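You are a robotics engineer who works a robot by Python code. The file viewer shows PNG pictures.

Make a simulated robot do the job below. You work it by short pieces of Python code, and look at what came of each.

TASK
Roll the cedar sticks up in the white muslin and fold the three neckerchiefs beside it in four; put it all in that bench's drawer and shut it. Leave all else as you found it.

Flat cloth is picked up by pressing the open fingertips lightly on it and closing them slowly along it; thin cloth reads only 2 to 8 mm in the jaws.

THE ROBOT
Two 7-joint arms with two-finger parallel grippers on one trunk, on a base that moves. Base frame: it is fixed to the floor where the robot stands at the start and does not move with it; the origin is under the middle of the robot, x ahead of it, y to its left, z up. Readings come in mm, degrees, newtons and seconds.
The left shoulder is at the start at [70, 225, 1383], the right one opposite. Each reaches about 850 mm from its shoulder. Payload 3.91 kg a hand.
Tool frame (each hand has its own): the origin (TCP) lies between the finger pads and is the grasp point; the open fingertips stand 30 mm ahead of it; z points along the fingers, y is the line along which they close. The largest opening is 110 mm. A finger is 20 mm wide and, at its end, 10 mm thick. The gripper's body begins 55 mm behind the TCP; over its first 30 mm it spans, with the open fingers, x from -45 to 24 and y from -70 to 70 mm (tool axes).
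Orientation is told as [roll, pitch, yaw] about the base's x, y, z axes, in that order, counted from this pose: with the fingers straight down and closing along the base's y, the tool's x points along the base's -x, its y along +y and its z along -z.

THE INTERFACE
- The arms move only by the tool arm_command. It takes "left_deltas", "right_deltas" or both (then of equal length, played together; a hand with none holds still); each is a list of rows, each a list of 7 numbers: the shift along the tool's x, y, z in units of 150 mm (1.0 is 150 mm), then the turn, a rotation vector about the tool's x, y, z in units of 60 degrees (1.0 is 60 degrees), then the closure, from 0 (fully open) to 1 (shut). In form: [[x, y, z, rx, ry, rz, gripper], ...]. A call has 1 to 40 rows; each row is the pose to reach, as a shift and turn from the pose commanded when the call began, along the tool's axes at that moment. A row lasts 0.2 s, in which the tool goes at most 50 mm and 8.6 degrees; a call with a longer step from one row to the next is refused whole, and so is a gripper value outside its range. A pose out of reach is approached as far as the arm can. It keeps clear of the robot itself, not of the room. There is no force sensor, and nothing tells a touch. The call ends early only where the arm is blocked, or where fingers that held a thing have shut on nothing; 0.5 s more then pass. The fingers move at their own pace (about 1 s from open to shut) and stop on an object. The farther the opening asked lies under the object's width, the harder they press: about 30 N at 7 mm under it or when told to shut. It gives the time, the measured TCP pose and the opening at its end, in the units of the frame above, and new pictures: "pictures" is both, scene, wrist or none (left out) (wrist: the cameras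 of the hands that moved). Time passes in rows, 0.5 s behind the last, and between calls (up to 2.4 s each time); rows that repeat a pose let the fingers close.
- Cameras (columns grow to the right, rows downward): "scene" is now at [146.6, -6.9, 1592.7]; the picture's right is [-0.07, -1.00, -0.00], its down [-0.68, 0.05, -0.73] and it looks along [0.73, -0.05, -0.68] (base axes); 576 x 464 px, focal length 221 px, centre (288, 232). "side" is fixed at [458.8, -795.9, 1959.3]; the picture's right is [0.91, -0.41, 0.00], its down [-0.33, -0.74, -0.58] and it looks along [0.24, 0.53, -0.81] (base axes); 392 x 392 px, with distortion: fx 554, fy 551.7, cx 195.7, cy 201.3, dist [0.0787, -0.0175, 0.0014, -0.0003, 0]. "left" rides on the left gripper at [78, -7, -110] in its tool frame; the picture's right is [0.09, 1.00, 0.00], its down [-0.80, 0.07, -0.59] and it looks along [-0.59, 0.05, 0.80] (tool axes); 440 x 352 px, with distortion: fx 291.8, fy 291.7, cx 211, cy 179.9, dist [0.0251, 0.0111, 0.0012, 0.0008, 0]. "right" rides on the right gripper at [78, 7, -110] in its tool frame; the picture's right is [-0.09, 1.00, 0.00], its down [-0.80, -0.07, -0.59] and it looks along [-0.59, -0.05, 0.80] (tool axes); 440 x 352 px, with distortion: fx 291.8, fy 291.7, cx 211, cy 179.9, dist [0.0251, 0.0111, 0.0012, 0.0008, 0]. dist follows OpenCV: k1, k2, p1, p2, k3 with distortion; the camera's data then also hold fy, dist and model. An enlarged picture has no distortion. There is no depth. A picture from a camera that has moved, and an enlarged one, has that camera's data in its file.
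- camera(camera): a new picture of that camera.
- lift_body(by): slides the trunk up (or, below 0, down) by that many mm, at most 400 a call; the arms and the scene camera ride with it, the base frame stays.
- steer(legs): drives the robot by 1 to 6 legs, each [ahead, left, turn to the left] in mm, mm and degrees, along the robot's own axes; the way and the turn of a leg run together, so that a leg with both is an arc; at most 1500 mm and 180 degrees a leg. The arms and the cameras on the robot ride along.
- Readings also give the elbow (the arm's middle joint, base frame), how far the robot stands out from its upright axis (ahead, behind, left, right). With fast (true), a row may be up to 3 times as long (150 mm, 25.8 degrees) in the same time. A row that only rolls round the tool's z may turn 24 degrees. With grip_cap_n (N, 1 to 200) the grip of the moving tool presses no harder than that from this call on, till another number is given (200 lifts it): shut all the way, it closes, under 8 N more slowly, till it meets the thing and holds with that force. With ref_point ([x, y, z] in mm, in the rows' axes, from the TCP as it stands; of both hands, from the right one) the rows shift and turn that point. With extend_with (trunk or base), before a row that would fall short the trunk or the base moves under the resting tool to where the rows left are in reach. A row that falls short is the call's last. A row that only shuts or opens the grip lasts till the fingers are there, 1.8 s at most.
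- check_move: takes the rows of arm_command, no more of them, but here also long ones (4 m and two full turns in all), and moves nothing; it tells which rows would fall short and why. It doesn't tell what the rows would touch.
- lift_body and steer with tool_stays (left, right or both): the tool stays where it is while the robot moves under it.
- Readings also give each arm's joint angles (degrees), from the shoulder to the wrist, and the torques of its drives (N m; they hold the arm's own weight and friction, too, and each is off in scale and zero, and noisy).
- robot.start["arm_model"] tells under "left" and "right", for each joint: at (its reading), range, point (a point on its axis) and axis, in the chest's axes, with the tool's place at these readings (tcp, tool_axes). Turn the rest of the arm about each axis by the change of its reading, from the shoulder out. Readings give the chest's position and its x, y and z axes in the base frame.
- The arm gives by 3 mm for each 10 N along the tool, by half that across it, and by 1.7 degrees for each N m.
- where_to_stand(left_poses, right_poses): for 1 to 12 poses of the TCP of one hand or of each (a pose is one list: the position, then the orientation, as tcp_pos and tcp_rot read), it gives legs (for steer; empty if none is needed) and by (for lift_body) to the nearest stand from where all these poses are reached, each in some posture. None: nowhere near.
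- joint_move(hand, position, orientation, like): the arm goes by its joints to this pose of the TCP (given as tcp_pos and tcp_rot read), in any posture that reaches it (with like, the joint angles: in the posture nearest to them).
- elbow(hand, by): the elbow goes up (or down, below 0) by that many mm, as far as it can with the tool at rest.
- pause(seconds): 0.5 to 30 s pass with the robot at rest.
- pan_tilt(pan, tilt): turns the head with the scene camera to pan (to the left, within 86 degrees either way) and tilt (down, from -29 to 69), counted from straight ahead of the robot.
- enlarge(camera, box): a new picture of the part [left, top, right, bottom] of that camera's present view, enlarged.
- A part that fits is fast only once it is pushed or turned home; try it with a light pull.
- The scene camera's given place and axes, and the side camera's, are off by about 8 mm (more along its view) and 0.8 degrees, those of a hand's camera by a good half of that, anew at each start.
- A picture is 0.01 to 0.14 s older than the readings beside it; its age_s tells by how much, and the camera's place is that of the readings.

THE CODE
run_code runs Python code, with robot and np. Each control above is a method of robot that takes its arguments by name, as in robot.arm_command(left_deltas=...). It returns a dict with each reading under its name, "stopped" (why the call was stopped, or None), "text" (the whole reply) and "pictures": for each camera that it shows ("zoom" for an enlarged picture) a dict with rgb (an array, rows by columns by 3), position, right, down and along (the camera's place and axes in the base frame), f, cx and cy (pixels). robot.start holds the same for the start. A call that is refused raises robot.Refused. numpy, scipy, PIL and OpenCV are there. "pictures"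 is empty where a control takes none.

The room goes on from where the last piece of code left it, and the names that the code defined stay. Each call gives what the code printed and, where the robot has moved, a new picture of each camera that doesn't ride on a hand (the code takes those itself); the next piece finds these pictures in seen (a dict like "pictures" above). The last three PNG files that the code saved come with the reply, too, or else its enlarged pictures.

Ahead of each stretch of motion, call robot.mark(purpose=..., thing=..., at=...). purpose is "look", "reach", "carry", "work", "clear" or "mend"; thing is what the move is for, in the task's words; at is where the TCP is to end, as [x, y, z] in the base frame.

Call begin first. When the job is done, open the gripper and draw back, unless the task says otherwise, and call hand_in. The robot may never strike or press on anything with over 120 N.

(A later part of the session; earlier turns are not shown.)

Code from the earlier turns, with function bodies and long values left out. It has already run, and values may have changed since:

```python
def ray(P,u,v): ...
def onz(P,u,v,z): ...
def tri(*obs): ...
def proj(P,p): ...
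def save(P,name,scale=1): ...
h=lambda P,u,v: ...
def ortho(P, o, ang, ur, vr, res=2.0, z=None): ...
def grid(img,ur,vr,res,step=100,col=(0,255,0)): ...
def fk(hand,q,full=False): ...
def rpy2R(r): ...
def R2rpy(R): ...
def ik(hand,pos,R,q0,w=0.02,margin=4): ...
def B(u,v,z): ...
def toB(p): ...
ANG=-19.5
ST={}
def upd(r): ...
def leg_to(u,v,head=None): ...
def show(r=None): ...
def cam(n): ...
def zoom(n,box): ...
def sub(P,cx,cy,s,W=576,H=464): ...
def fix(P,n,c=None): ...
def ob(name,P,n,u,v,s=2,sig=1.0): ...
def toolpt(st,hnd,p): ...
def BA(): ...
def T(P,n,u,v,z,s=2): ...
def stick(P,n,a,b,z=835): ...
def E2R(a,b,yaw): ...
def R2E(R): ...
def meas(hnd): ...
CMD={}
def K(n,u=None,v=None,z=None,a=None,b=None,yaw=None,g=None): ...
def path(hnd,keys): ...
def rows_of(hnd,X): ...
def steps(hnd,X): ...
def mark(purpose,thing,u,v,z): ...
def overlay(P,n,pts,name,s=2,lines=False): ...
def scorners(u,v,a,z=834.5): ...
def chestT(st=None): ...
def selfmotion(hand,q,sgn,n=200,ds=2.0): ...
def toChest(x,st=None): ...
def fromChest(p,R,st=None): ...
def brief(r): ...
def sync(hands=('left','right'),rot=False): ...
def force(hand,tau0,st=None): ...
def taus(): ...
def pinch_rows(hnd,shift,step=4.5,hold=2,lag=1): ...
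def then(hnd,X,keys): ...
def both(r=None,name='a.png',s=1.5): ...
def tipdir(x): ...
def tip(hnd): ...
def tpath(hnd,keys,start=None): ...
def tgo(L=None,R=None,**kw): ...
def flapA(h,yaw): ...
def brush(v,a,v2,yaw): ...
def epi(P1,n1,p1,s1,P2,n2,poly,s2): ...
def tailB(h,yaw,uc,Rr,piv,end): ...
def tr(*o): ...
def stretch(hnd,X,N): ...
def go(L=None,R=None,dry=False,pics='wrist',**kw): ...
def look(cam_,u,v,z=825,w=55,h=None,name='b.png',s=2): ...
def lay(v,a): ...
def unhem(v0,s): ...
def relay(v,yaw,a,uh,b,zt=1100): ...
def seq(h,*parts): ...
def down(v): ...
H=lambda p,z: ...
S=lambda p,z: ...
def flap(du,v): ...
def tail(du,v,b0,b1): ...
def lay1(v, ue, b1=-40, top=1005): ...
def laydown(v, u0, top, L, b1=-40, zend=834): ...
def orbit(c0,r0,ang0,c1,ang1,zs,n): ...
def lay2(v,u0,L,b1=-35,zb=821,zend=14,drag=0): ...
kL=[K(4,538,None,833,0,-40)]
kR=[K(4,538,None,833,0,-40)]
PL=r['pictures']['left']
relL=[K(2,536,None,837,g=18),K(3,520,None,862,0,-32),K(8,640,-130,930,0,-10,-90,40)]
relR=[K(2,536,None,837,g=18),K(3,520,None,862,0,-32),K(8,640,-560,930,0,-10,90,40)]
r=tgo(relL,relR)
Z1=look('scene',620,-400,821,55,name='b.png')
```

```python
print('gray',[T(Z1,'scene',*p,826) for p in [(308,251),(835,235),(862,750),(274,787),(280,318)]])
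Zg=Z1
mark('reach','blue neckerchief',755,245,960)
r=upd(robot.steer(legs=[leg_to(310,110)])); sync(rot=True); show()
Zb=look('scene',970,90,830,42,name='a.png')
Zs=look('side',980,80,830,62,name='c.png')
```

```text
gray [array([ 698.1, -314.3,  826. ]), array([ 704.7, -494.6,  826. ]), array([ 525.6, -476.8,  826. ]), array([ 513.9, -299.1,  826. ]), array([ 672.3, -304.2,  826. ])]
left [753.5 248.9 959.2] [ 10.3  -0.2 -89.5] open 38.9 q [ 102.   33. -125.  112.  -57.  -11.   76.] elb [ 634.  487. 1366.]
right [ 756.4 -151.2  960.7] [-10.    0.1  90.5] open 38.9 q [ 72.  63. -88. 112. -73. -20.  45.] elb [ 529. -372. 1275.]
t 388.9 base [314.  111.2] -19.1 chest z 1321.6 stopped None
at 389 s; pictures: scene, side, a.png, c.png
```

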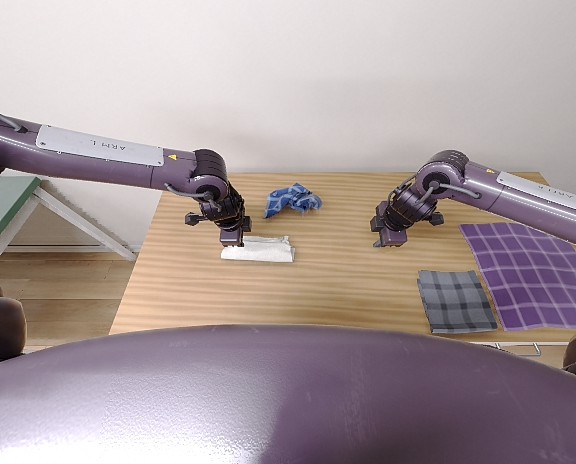

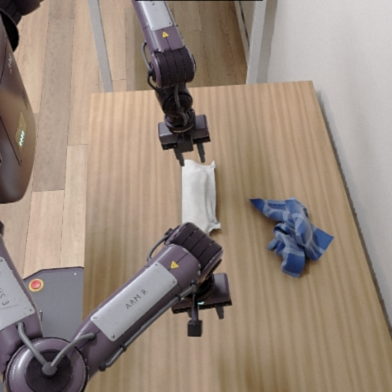

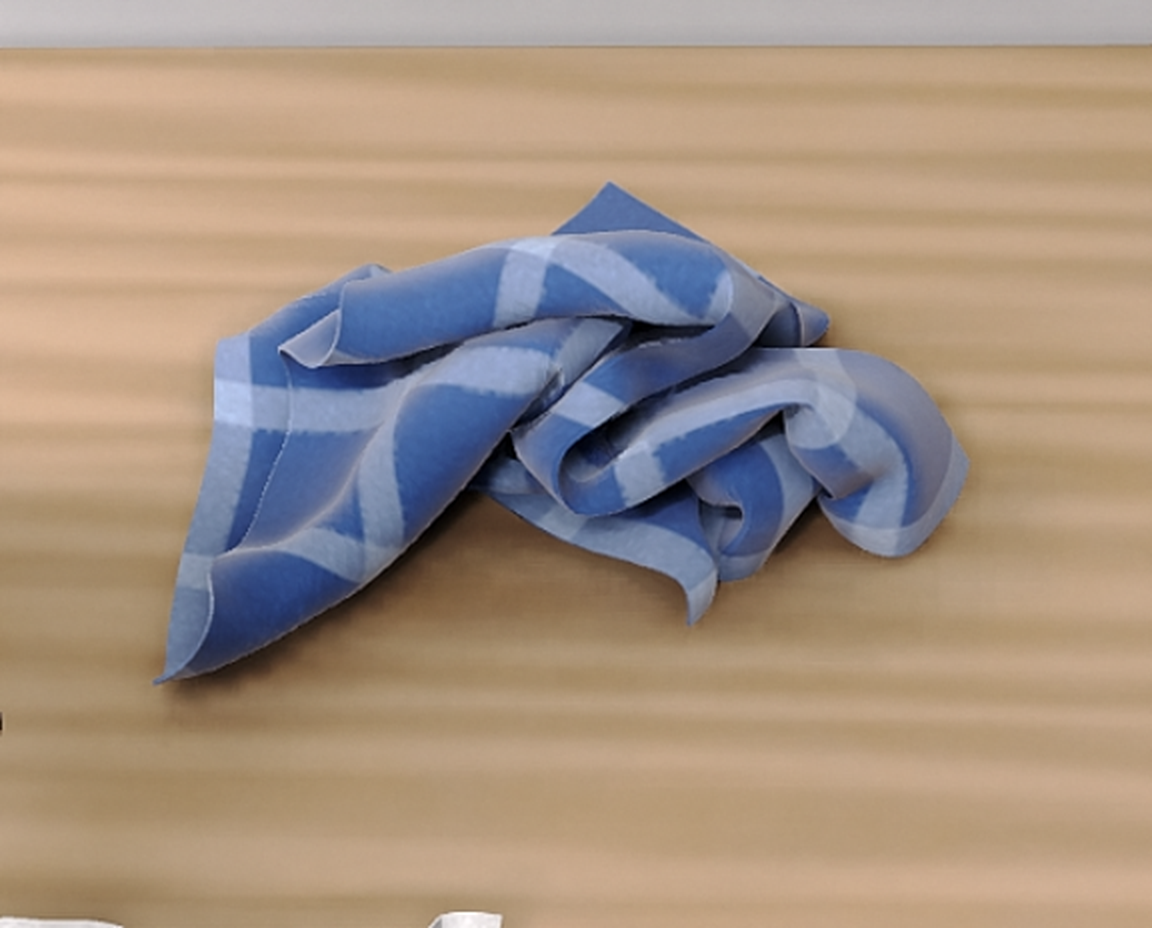

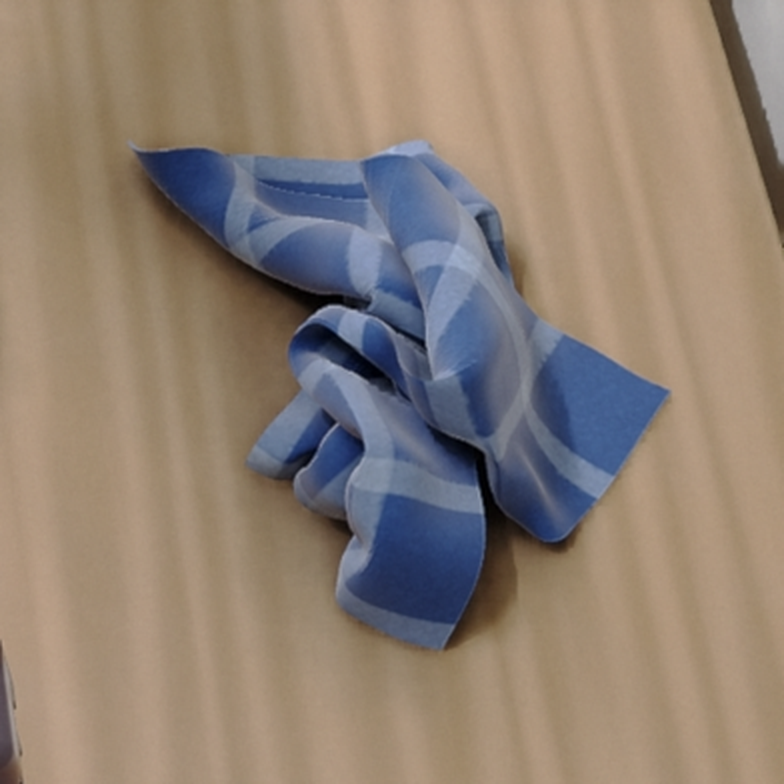

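```python
for n,a,b in [('C',(155,683),(131,143)),('D',(692,626),(246,464)),('B',(969,464),(443,651)),('A',(610,182),(670,391)),('C2',(212,560),(228,155)),('D2',(716,570),(275,478))]:
    print(n,tr((Zb,'scene',*a,2),(Zs,'side',*b,2)))
print([T(Zb,'scene',*p,821) for p in [(180,560),(215,380),(360,590),(480,490),(570,545),(680,580)]])
img=ortho(fix(Zs,'side'),(0,0),ANG,(860,1120),(-40,240),res=0.35,z=828); save(grid(img,(860,1120),(-40,240),0.35,20),'a.png')
Zc=look('scene',920,180,830,20,name='b.png'); Zd_=look('scene',935,65,830,20,name='c.png')
```

```text
C (array([895.9, 205. , 829.4]), array([0.3, 0.3]))
D (array([920.8,  57.8, 823.7]), array([0.1, 0.1]))
B (array([981.4, -23.8, 820.4]), array([0., 0.]))
A (array([1087.9,   79.1,  822.5]), array([0.4, 0.4]))
C2 (array([932.1, 191. , 837. ]), array([0.3, 0.3]))
D2 (array([931.8,  49.5, 830.7]), array([3.2, 3.2]))
[array([944.2, 202.3, 821. ]), array([1010. ,  196.3,  821. ]), array([934.2, 150.9, 821. ]), array([970. , 117.6, 821. ]), array([950.6,  91.7, 821. ]), array([938.6,  60.7, 821. ])]
at 389 s; pictures: a.png, b.png, c.png
```

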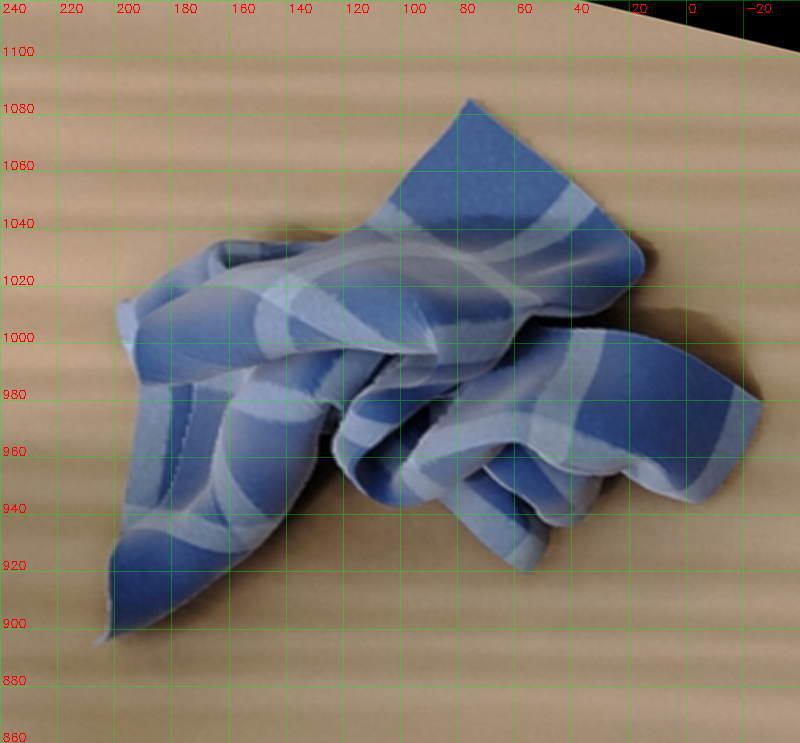

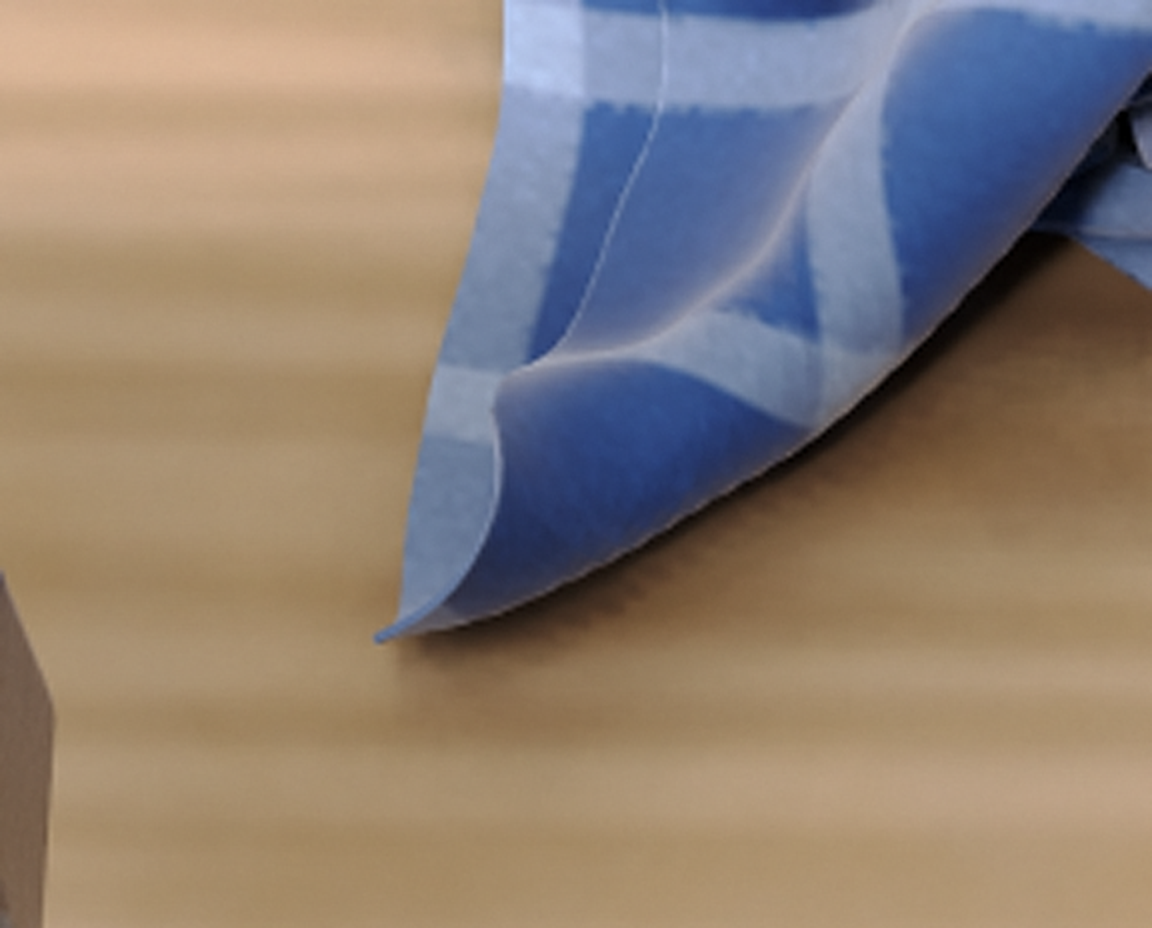

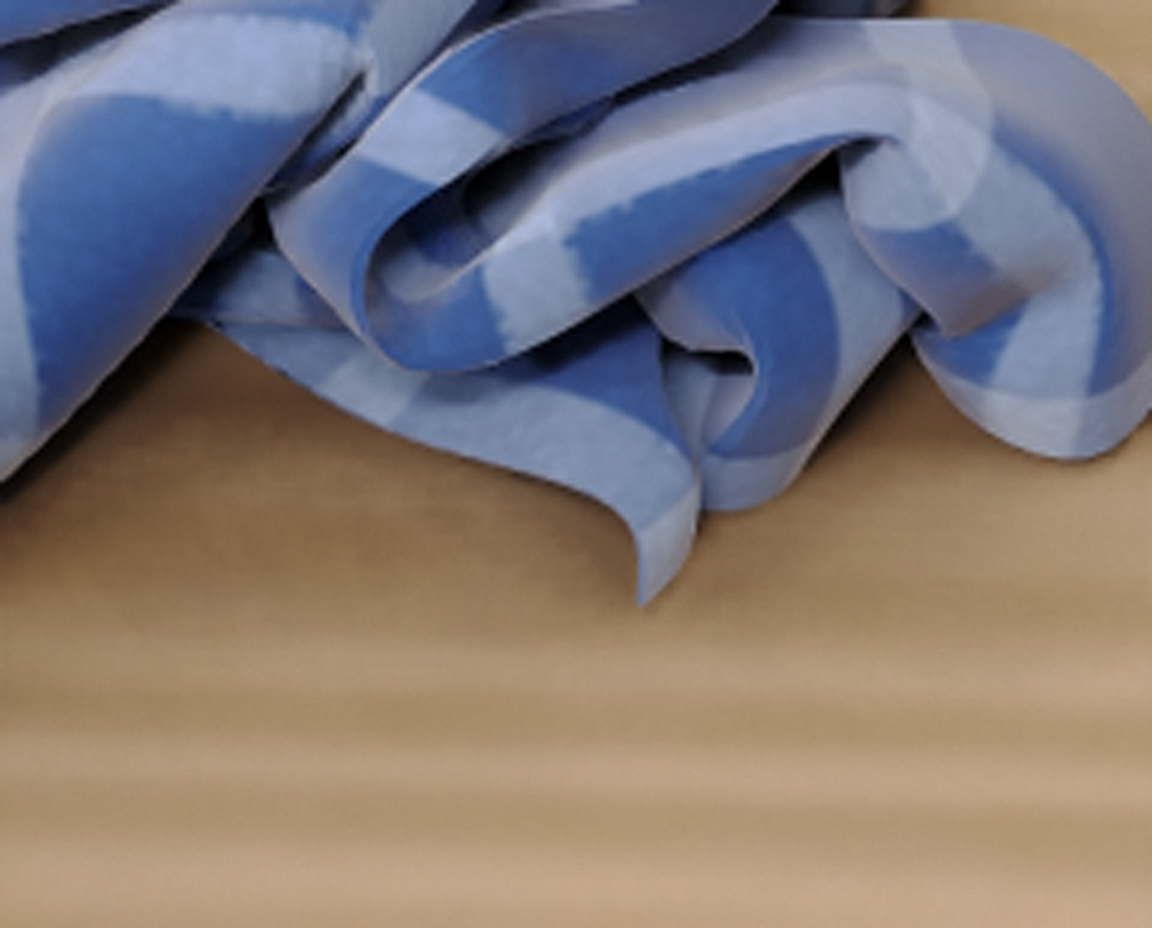

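```python
kL=[K(8,870,205,880,-12,-12,-52,38),K(4,902,200,845,-15,-15,-45)]
kR=[K(9,895,45,880,0,-12,25,30),K(4,922,59,845,0,-14,8)]
go(seq('left',('t',kL),('t',[K(3,906,197,824.5)])),seq('right',('t',kR),('t',[K(3,927,60,823.5)])),dry=True)
```

```text
stretched to 19
19 rows {'left': (np.float64(18.0), np.float64(6.0)), 'right': (np.float64(31.8), np.float64(8.3))}
every row is in reach
at 389 s; pictures: scene, side
```

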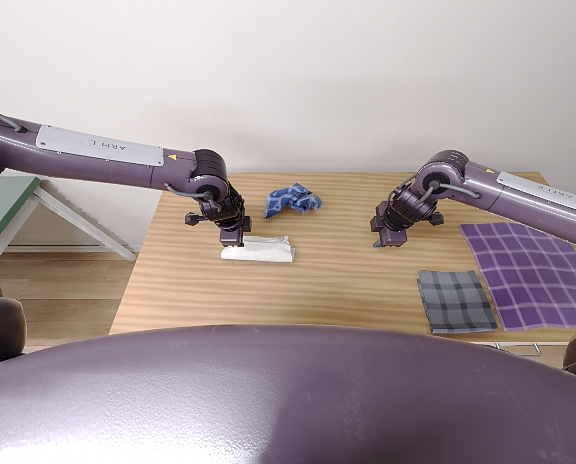

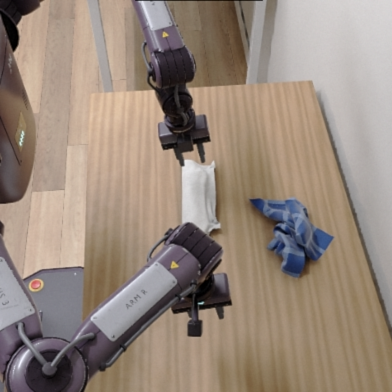

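```python
mark('reach','blue neckerchief',895,208,873)
r=tgo(kL,kR); both(r,'a.png',2); show()
PL=r['pictures']['left']; PR=r['pictures']['right']
def fingers(h,tip,g,rot=None):
    c=CMD[h].copy()
    if rot is not None: c[3:6]=rot
    R=E2R(c[3:6]) if 'E2R' in globals() else None
    return [np.array(tip)+R[:,0]*sx*10+R[:,1]*sy*(g/2+t) for sx in(-1,1) for sy in(-1,1) for t in(0,10)]
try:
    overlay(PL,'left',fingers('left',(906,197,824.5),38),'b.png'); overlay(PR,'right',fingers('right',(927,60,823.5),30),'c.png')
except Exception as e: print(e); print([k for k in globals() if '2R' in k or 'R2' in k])
```

```text
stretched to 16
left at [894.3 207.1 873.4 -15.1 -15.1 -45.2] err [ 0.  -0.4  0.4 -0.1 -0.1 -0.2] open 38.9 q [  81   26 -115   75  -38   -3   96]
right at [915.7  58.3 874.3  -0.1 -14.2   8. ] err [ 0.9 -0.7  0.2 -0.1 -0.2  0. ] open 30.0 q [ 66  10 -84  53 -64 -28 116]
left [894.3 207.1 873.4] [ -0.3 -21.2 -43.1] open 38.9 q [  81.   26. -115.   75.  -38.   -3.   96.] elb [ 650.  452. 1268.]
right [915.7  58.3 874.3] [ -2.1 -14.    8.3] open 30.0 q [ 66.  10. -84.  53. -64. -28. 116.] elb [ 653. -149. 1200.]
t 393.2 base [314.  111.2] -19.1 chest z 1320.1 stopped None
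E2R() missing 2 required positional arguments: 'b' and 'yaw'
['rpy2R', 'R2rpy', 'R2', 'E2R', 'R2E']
at 393 s; pictures: scene, side, a.png
```

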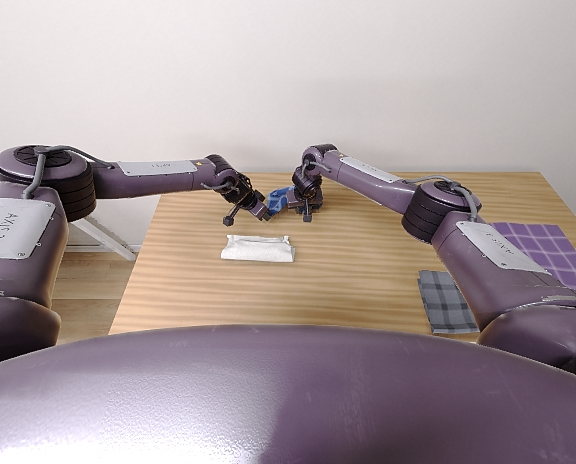

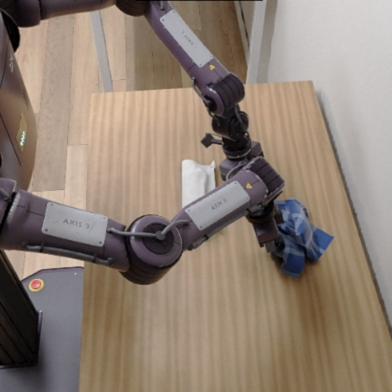

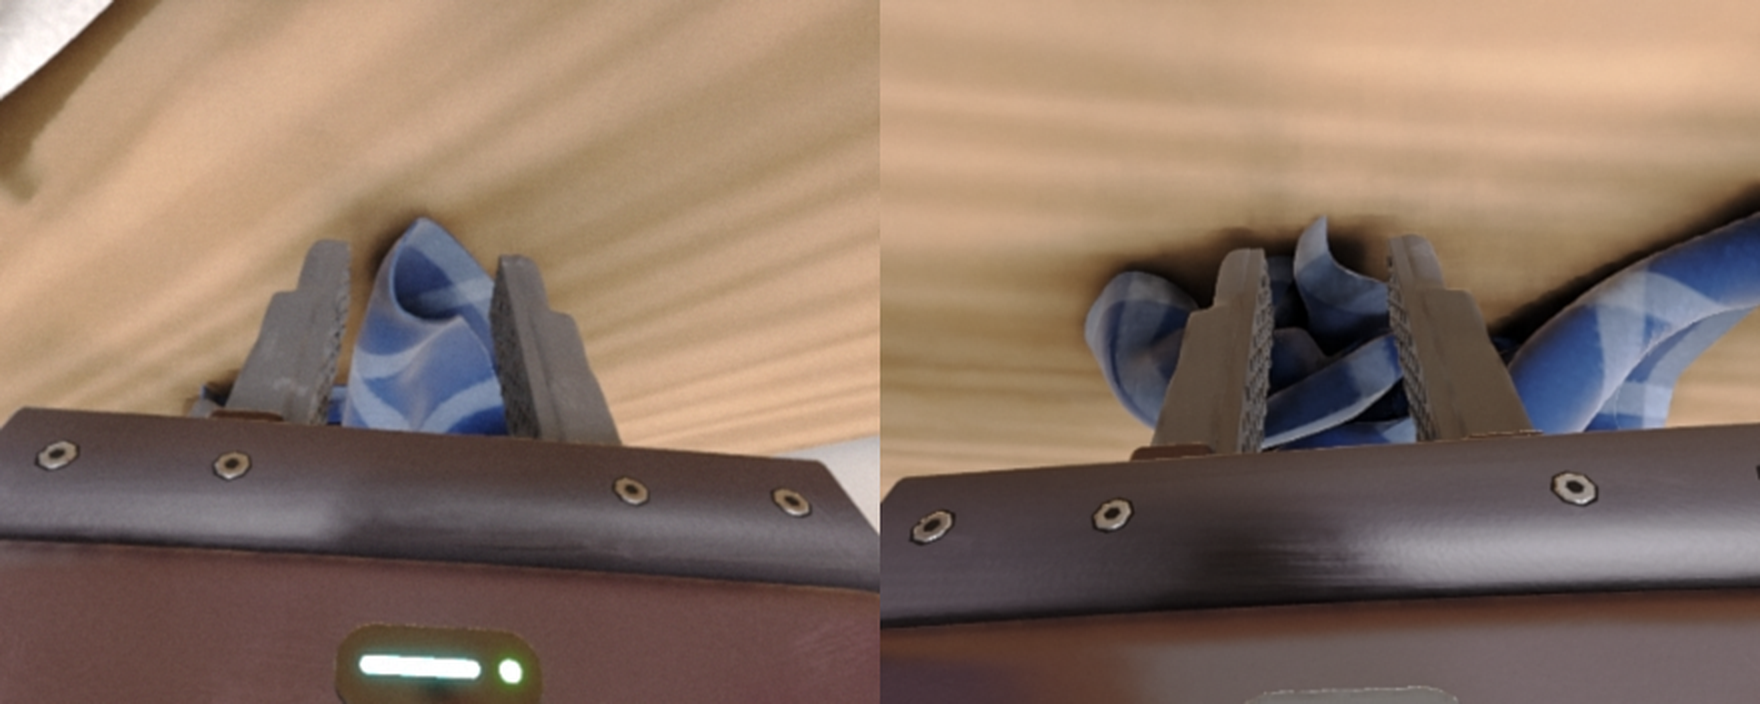

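```python
def fingers(h,tip,g,rot=None):
    c=CMD[h].copy()
    if rot is not None: c[3:6]=rot
    R=E2R(*c[3:6])
    return [np.array(tip)+R[:,0]*sx*10+R[:,1]*sy*(g/2+t) for sx in(-1,1) for sy in(-1,1) for t in(0,10)]
print(np.round(fingers('left',(906,197,825),38)))
ZL=zoom('left',[110,60,310,220]); ZR=zoom('right',[120,60,320,220])
overlay(ZL,'left',fingers('left',(906,198,825),38),'b.png'); overlay(ZR,'right',fingers('right',(928,60,824),30),'c.png')
print(tr((PL,'left',422,217,2),(Zb,'scene',155,683,2)),tr((PR,'right',445,216,2),(Zb,'scene',692,626,2)))
```

```text
[[900. 177. 829.]
 [893. 169. 829.]
 [926. 205. 828.]
 [933. 212. 828.]
 [886. 189. 822.]
 [879. 182. 822.]
 [912. 217. 821.]
 [919. 225. 821.]]
(array([894.7, 204.9, 831.5]), array([0.1, 0.1])) (array([924.8,  57.5, 817.9]), array([0.1, 0.1]))
at 393 s; pictures: b.png, c.png
```

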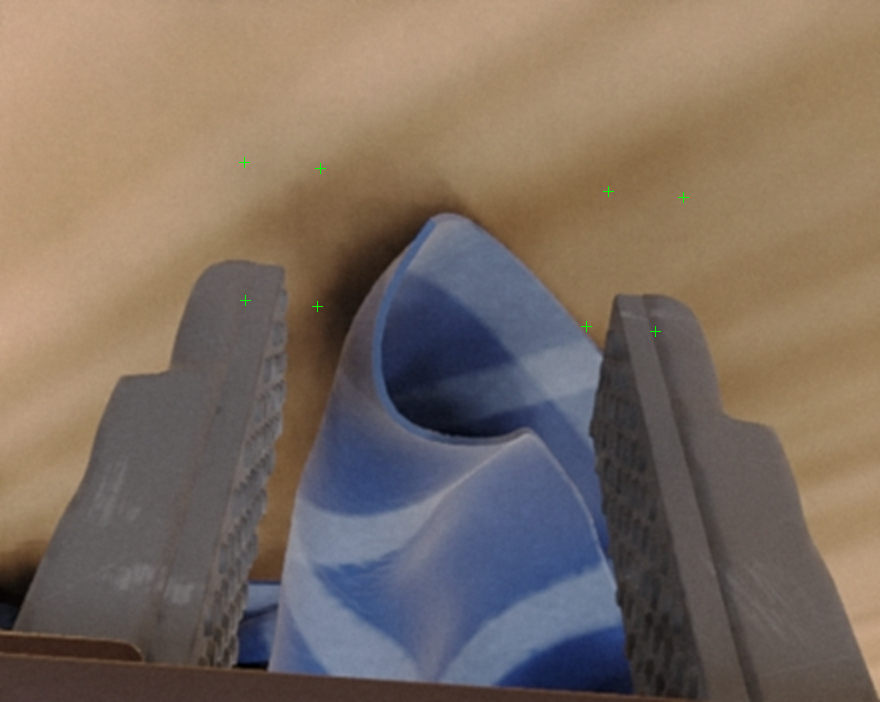

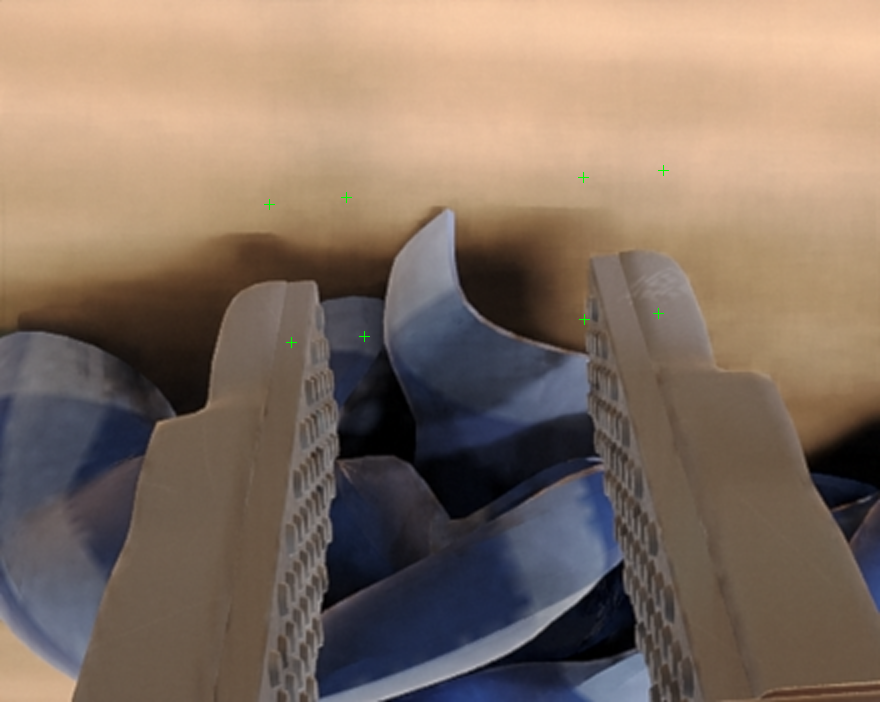

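```python
mark('reach','blue neckerchief',898,205,853)
r=go(seq('left',('t',[K(3,906,198,825)]),('p',(0,0),7)),seq('right',('t',[K(3,927.5,60,823.3)]),('p',(0,0),6)))
print(ST['left_opening'],ST['right_opening'])
if min(ST['left_opening'],ST['right_opening'])>0.5:
    mark('work','blue neckerchief',895,235,1030)
    r=tgo([K(3,902,202,860),K(6,900,225,1000,-12,-15,-62)],[K(3,922,56,860),K(6,905,10,1000,8,-15,45)])
both(r,'a.png',2); show()
Z1=look('scene',930,110,920,80,name='b.png')
```

```text
left at [898.2 204.6 853.6 -15.  -15.  -45.2] err [-0.  -0.9  0.6 -0.  -0.  -0.2] open 2.0 q [  78   24 -115   70  -37   -2   95]
right at [921.   59.7 852.3  -0.2 -13.8   8.1] err [ 0.8 -0.3 -0.1 -0.2  0.2  0.1] open 2.3 q [ 65   7 -85  46 -60 -27 112]
2.0 2.3
stretched to 10
left at [ 892.   230.2 1029.2  -11.8  -14.8  -61.9] err [-0.2 -0.9  0.9  0.2  0.2  0.1] open 2.0 q [ 102   33 -114   90  -54    3   88]
right at [ 897.6    4.9 1028.5    8.2  -14.9   44.9] err [ 0.3 -1.1 -0.2  0.2  0.1 -0.1] open 2.0 q [ 83  32 -86  84 -74 -13  95]
left [ 892.   230.2 1029.2] [  7.5 -17.4 -61.5] open 2.0 q [ 102.   33. -114.   90.  -54.    3.   88.] elb [ 634.  486. 1365.]
right [ 897.6    4.9 1028.5] [ -4.7 -16.3  44.5] open 2.0 q [ 83.  32. -86.  84. -74. -13.  95.] elb [ 644. -255. 1289.]
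t 404.9 base [314.  111.2] -19.1 chest z 1320.9 stopped None
at 406 s; pictures: scene, side, a.png, b.png
```

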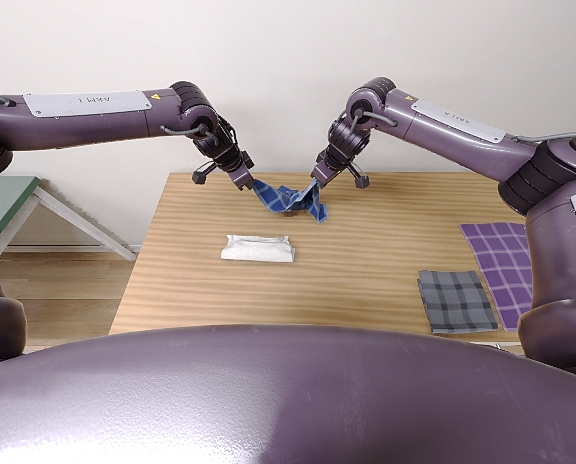

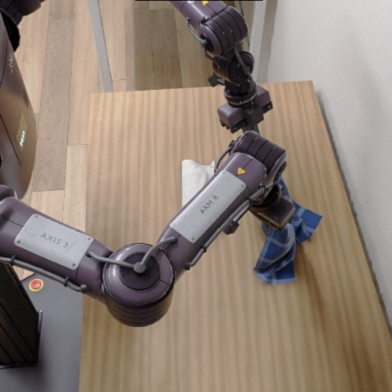

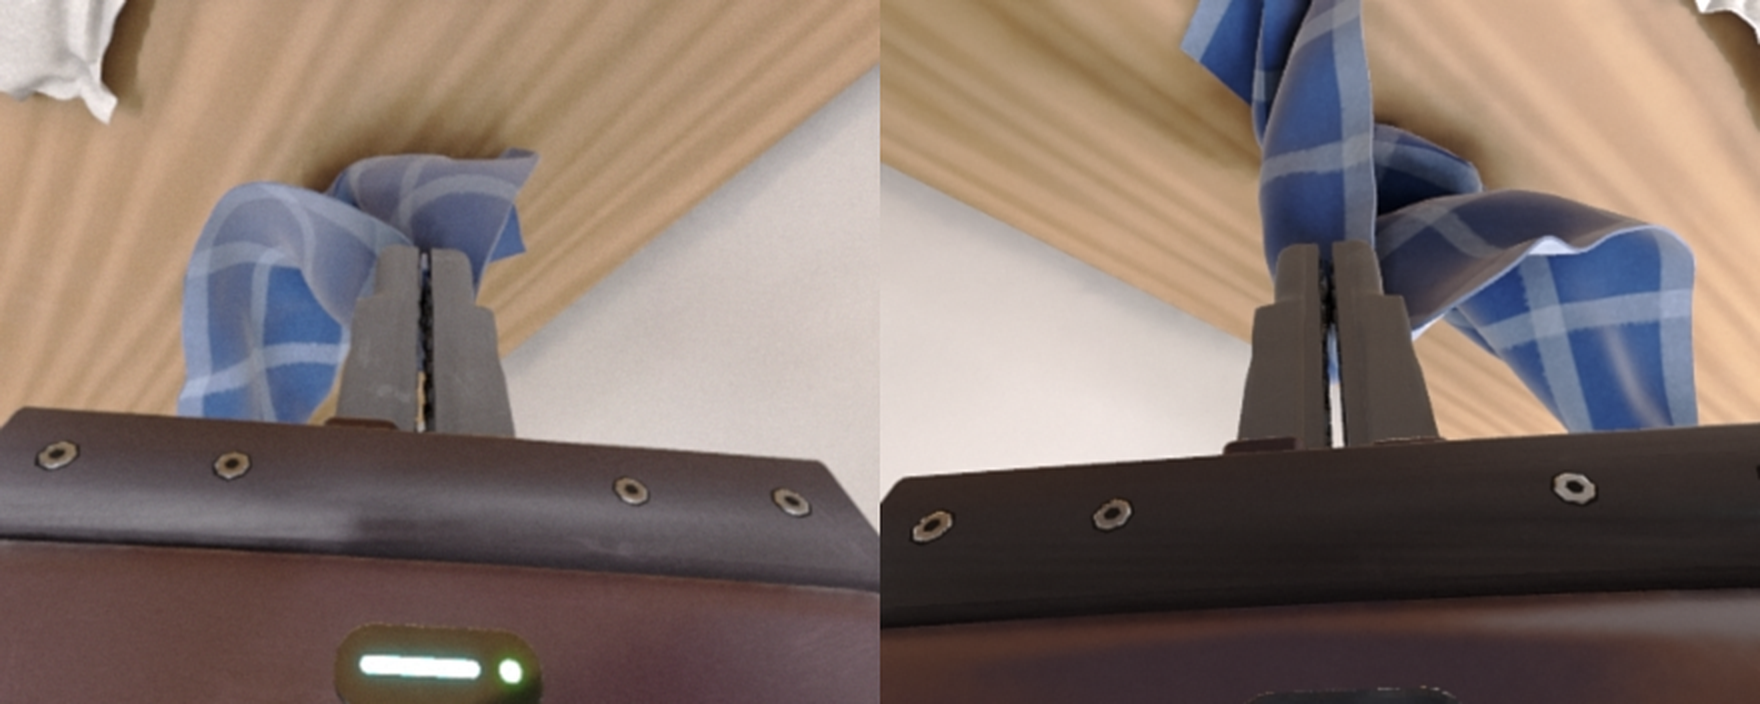

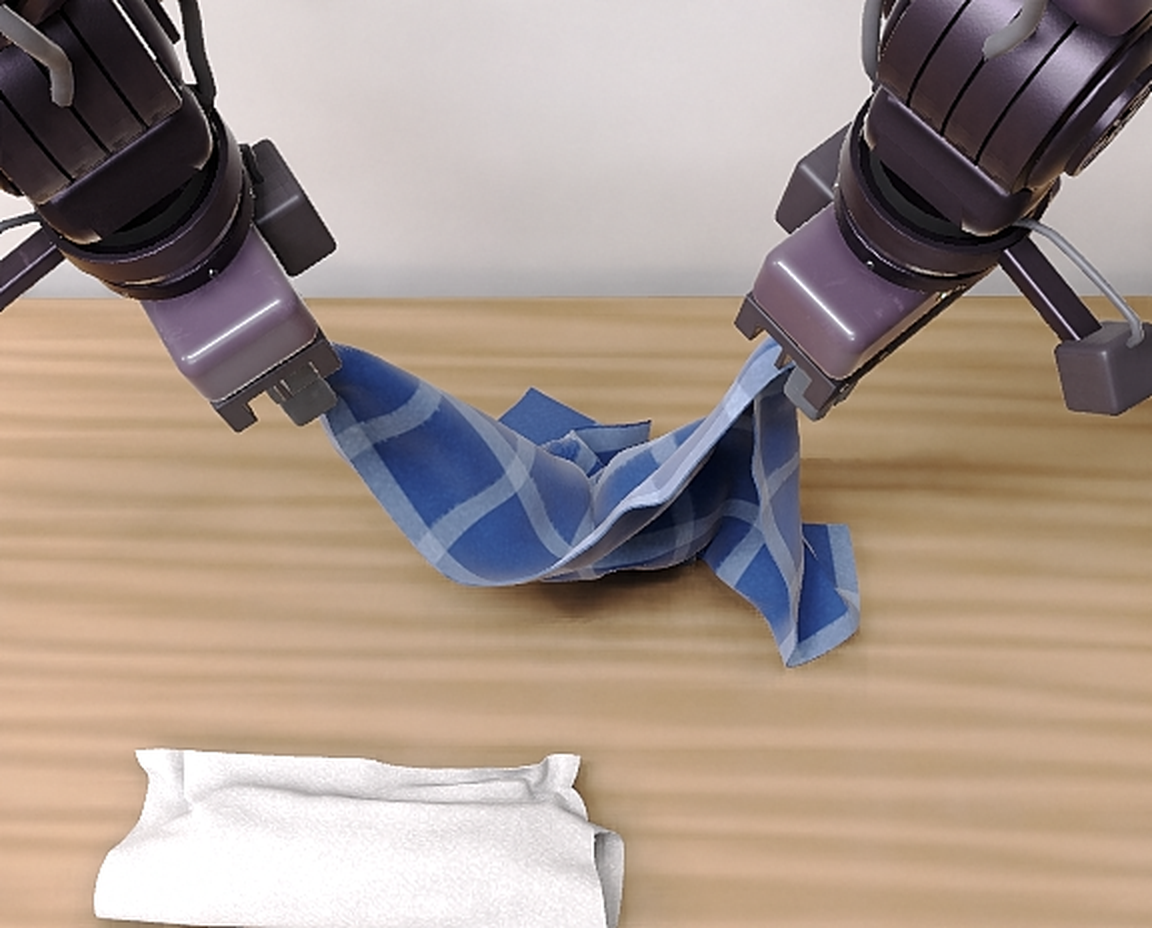

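```python
kL=[K(5,915,252,1130,-10,-20,-78),K(5,925,272,1215,-10,-25,-90)]
kR=[K(5,915,-25,1130,10,-20,70),K(5,925,-54,1215,10,-25,90)]
tgo(kL,kR,dry=True)
mark('work','blue neckerchief',912,277,1242)
r=tgo(kL,kR)
both(r,'a.png',2); show()
Z1=look('scene',930,110,1040,130,name='b.png')
```

```text
10 rows {'left': (np.float64(34.5), np.float64(4.6)), 'right': (np.float64(35.0), np.float64(6.6))}
every row is in reach
left at [ 911.7  275.2 1242.6  -10.1  -24.8  -89.8] err [-0.6 -1.5  0.8 -0.1  0.2  0.2] open 2.0 q [ 126   39 -112   93  -67   13   59]
right at [ 912.1  -59.  1241.6   10.   -25.    89.9] err [-0.2 -0.3 -0.2 -0.  -0.  -0.1] open 2.0 q [ 122   41 -106   92  -71   10   57]
left [ 911.7  275.2 1242.6] [ 24.8 -10.2 -89.8] open 2.0 q [ 126.   39. -112.   93.  -67.   13.   59.] elb [ 580.  509. 1461.]
right [ 912.1  -59.  1241.6] [-25.  -10.   89.9] open 2.0 q [ 122.   41. -106.   92.  -71.   10.   57.] elb [ 587. -296. 1444.]
t 408.0 base [314.  111.2] -19.1 chest z 1321.8 stopped None
at 409 s; pictures: scene, side, a.png, b.png
```

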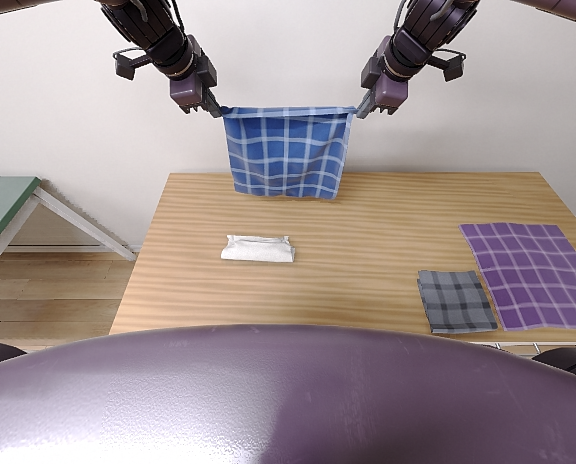

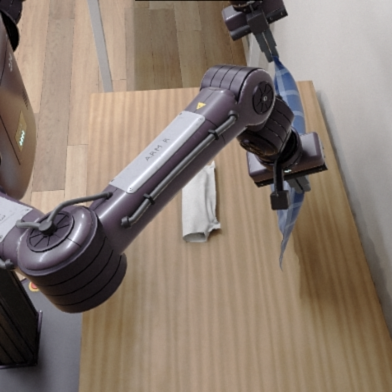

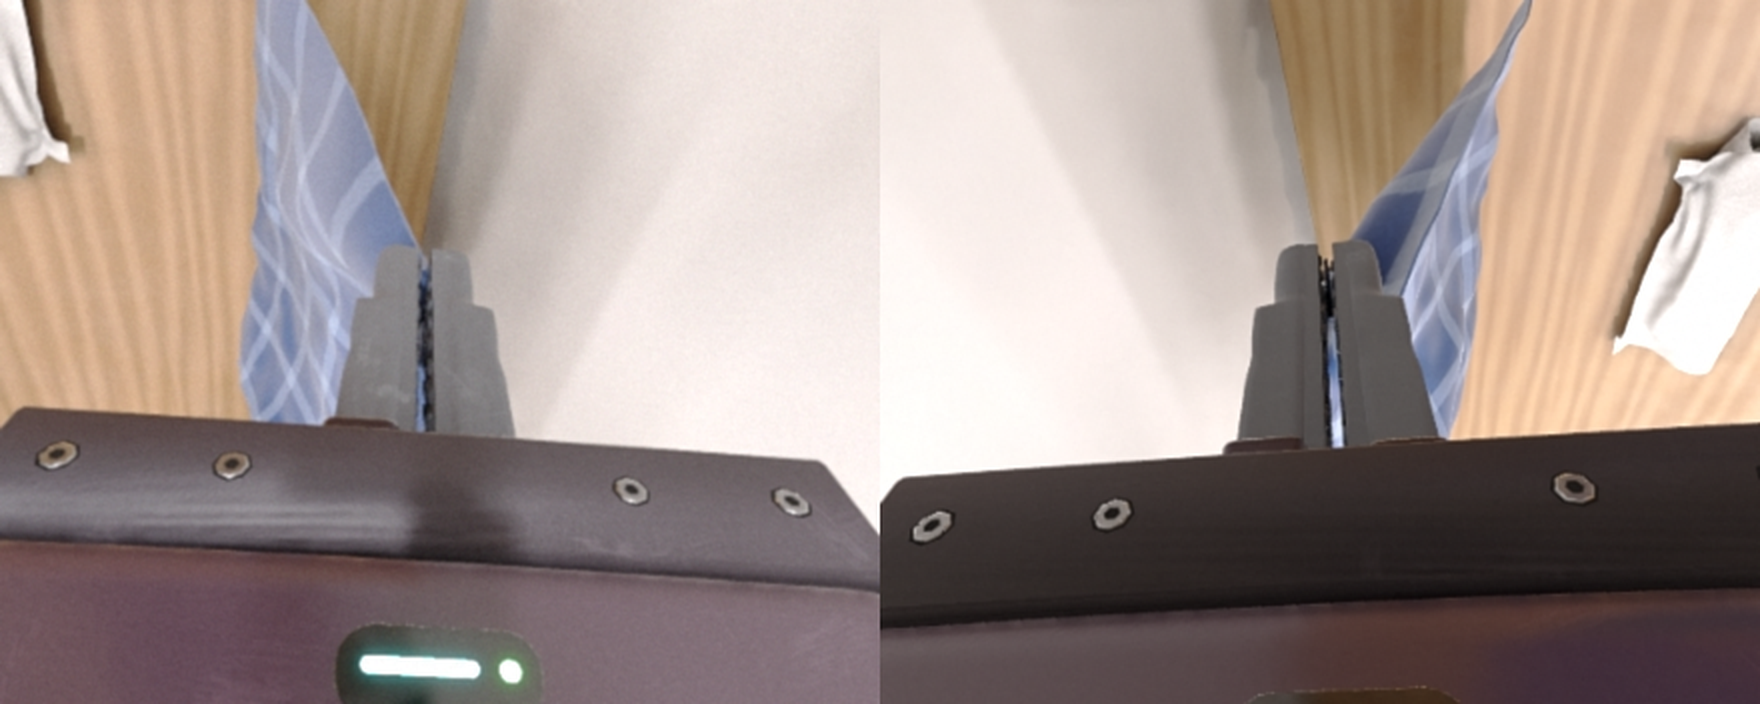

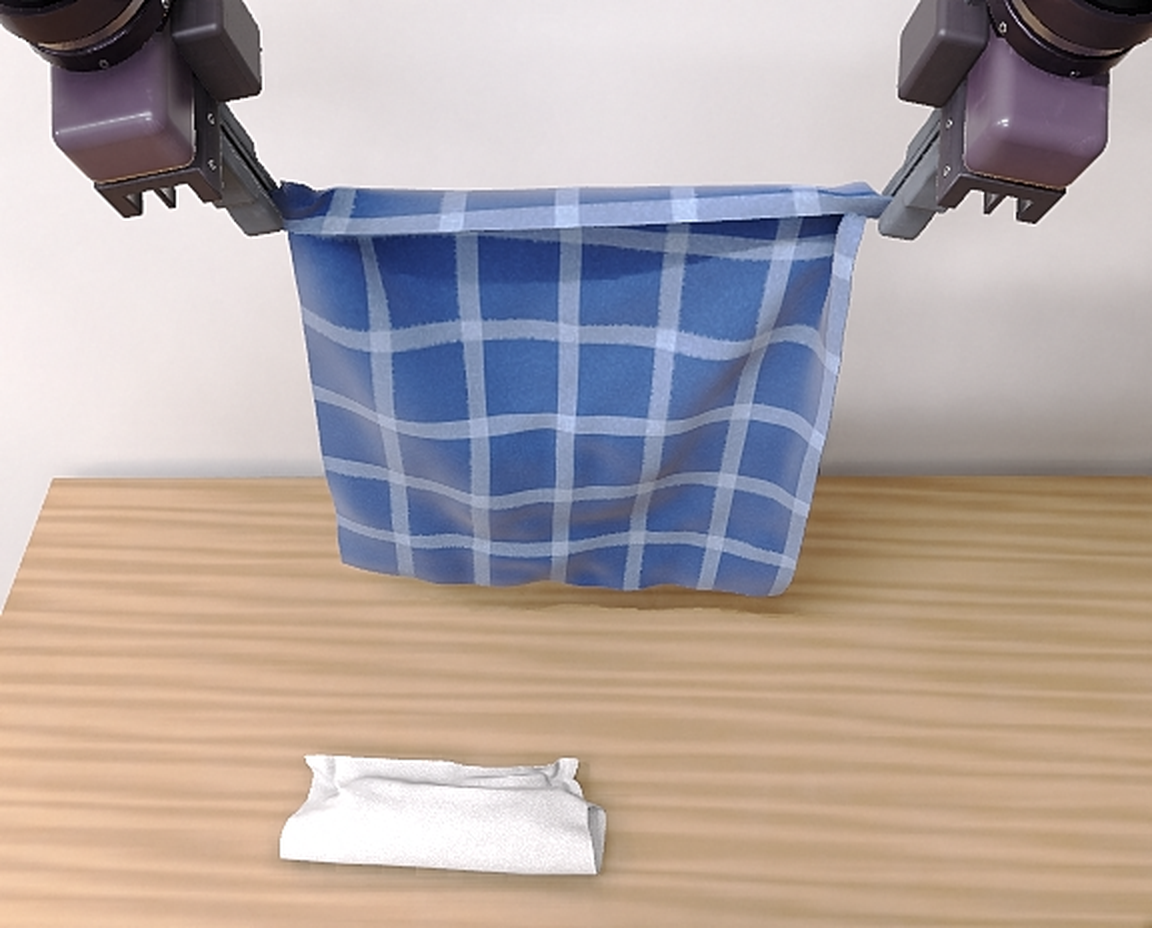

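```python
mark('carry','blue neckerchief',828,63,1242)
r=upd(robot.steer(legs=[leg_to(232,-101)])); sync(rot=True); show()
vc=-103
def layb(v,a):
    return [K(4,915,v,1200,a,-27),K(3,905,v,1172,a,-26),K(3,858,v,1150,a,-22),K(4,775,v,1070,a,-14),K(4,680,v,968,a*.6,-5),K(4,598,v,878,a*.3,4),K(4,548,v,829,0,10)]
kL=layb(vc+165,-10); kR=layb(vc-165,10)
tgo(kL,kR,dry=True)
Z1=look('scene',840,-103,1040,130,name='b.png')
```

```text
left [ 829.2   56.1 1243.5] [ 25.2  -9.9 -90.3] open 2.0 q [ 126.   39. -112.   93.  -67.   13.   59.] elb [ 499.  295. 1461.]
right [ 827.6 -277.8 1241.7] [-25.  -10.1  89.4] open 2.0 q [ 122.   41. -106.   92.  -71.   10.   57.] elb [ 500. -511. 1444.]
t 411.1 base [ 224.1 -100.5] -19.6 chest z 1321.8 stopped None
26 rows {'left': (np.float64(35.1), np.float64(2.6)), 'right': (np.float64(35.1), np.float64(2.6))}
every row is in reach
at 411 s; pictures: scene, side, b.png
```

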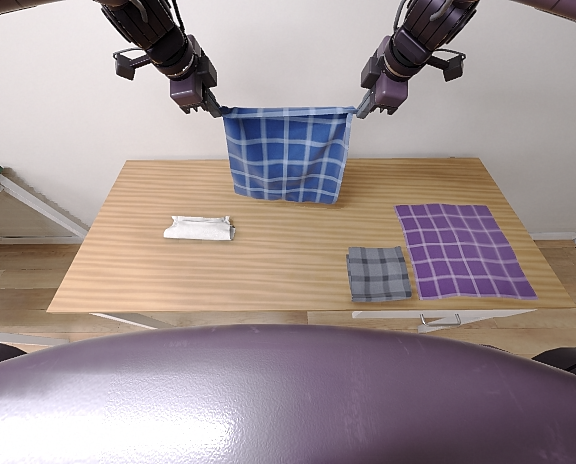

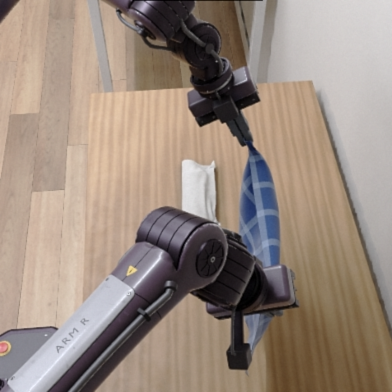

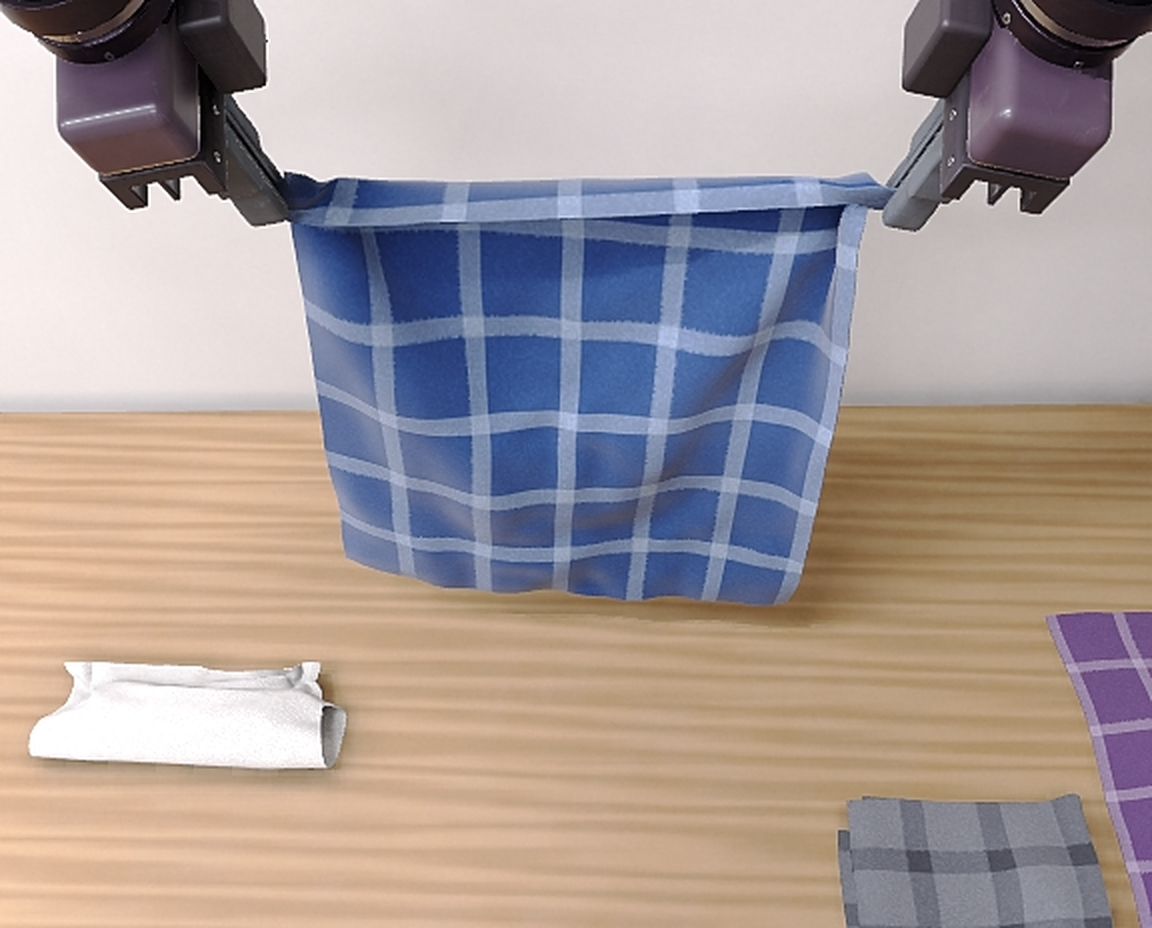

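```python
def layb(v,a):
    return [K(4,920,v,1198,a,-27),K(3,915,v,1168,a,-26),K(3,868,v,1148,a,-22),K(4,785,v,1070,a,-14),K(4,682,v,968,a*.6,-5),K(4,592,v,878,a*.3,4),K(4,545,v,829,0,10)]
vc=-106
kL=layb(vc+165,-10); kR=layb(vc-165,10)
tgo(kL,kR,dry=True)
mark('carry','blue neckerchief',550,vc+165,859)
r=tgo(kL,kR); both(r,'a.png',2); show()
Z1=look('scene',700,-103,821,85,name='b.png')
```

```text
26 rows {'left': (np.float64(36.7), np.float64(2.6)), 'right': (np.float64(36.7), np.float64(2.6))}
every row is in reach
left at [550.5  58.9 859.   -0.5   9.6 -90.2] err [ 0.3 -0.1  0.5 -0.5 -0.4  0.1] open 2.0 q [  82   38 -123  110  -59   -9   68]
right at [ 551.2 -269.   859.     0.2    9.9   89.1] err [ 1.   2.   0.5  0.2 -0.1 -0.3] open 2.0 q [  83   38 -124  109  -58   -8   69]
left [550.5  58.9 859. ] [ -9.6  -0.5 -90.2] open 2.0 q [  82.   38. -123.  110.  -59.   -9.   68.] elb [ 540.  294. 1279.]
right [ 551.2 -269.   859. ] [ 9.9  0.  89.1] open 2.0 q [  83.   38. -124.  109.  -58.   -8.   69.] elb [ 539. -500. 1282.]
t 419.6 base [ 224.1 -100.3] -19.6 chest z 1321.8 stopped None
at 420 s; pictures: scene, side, a.png, b.png
```

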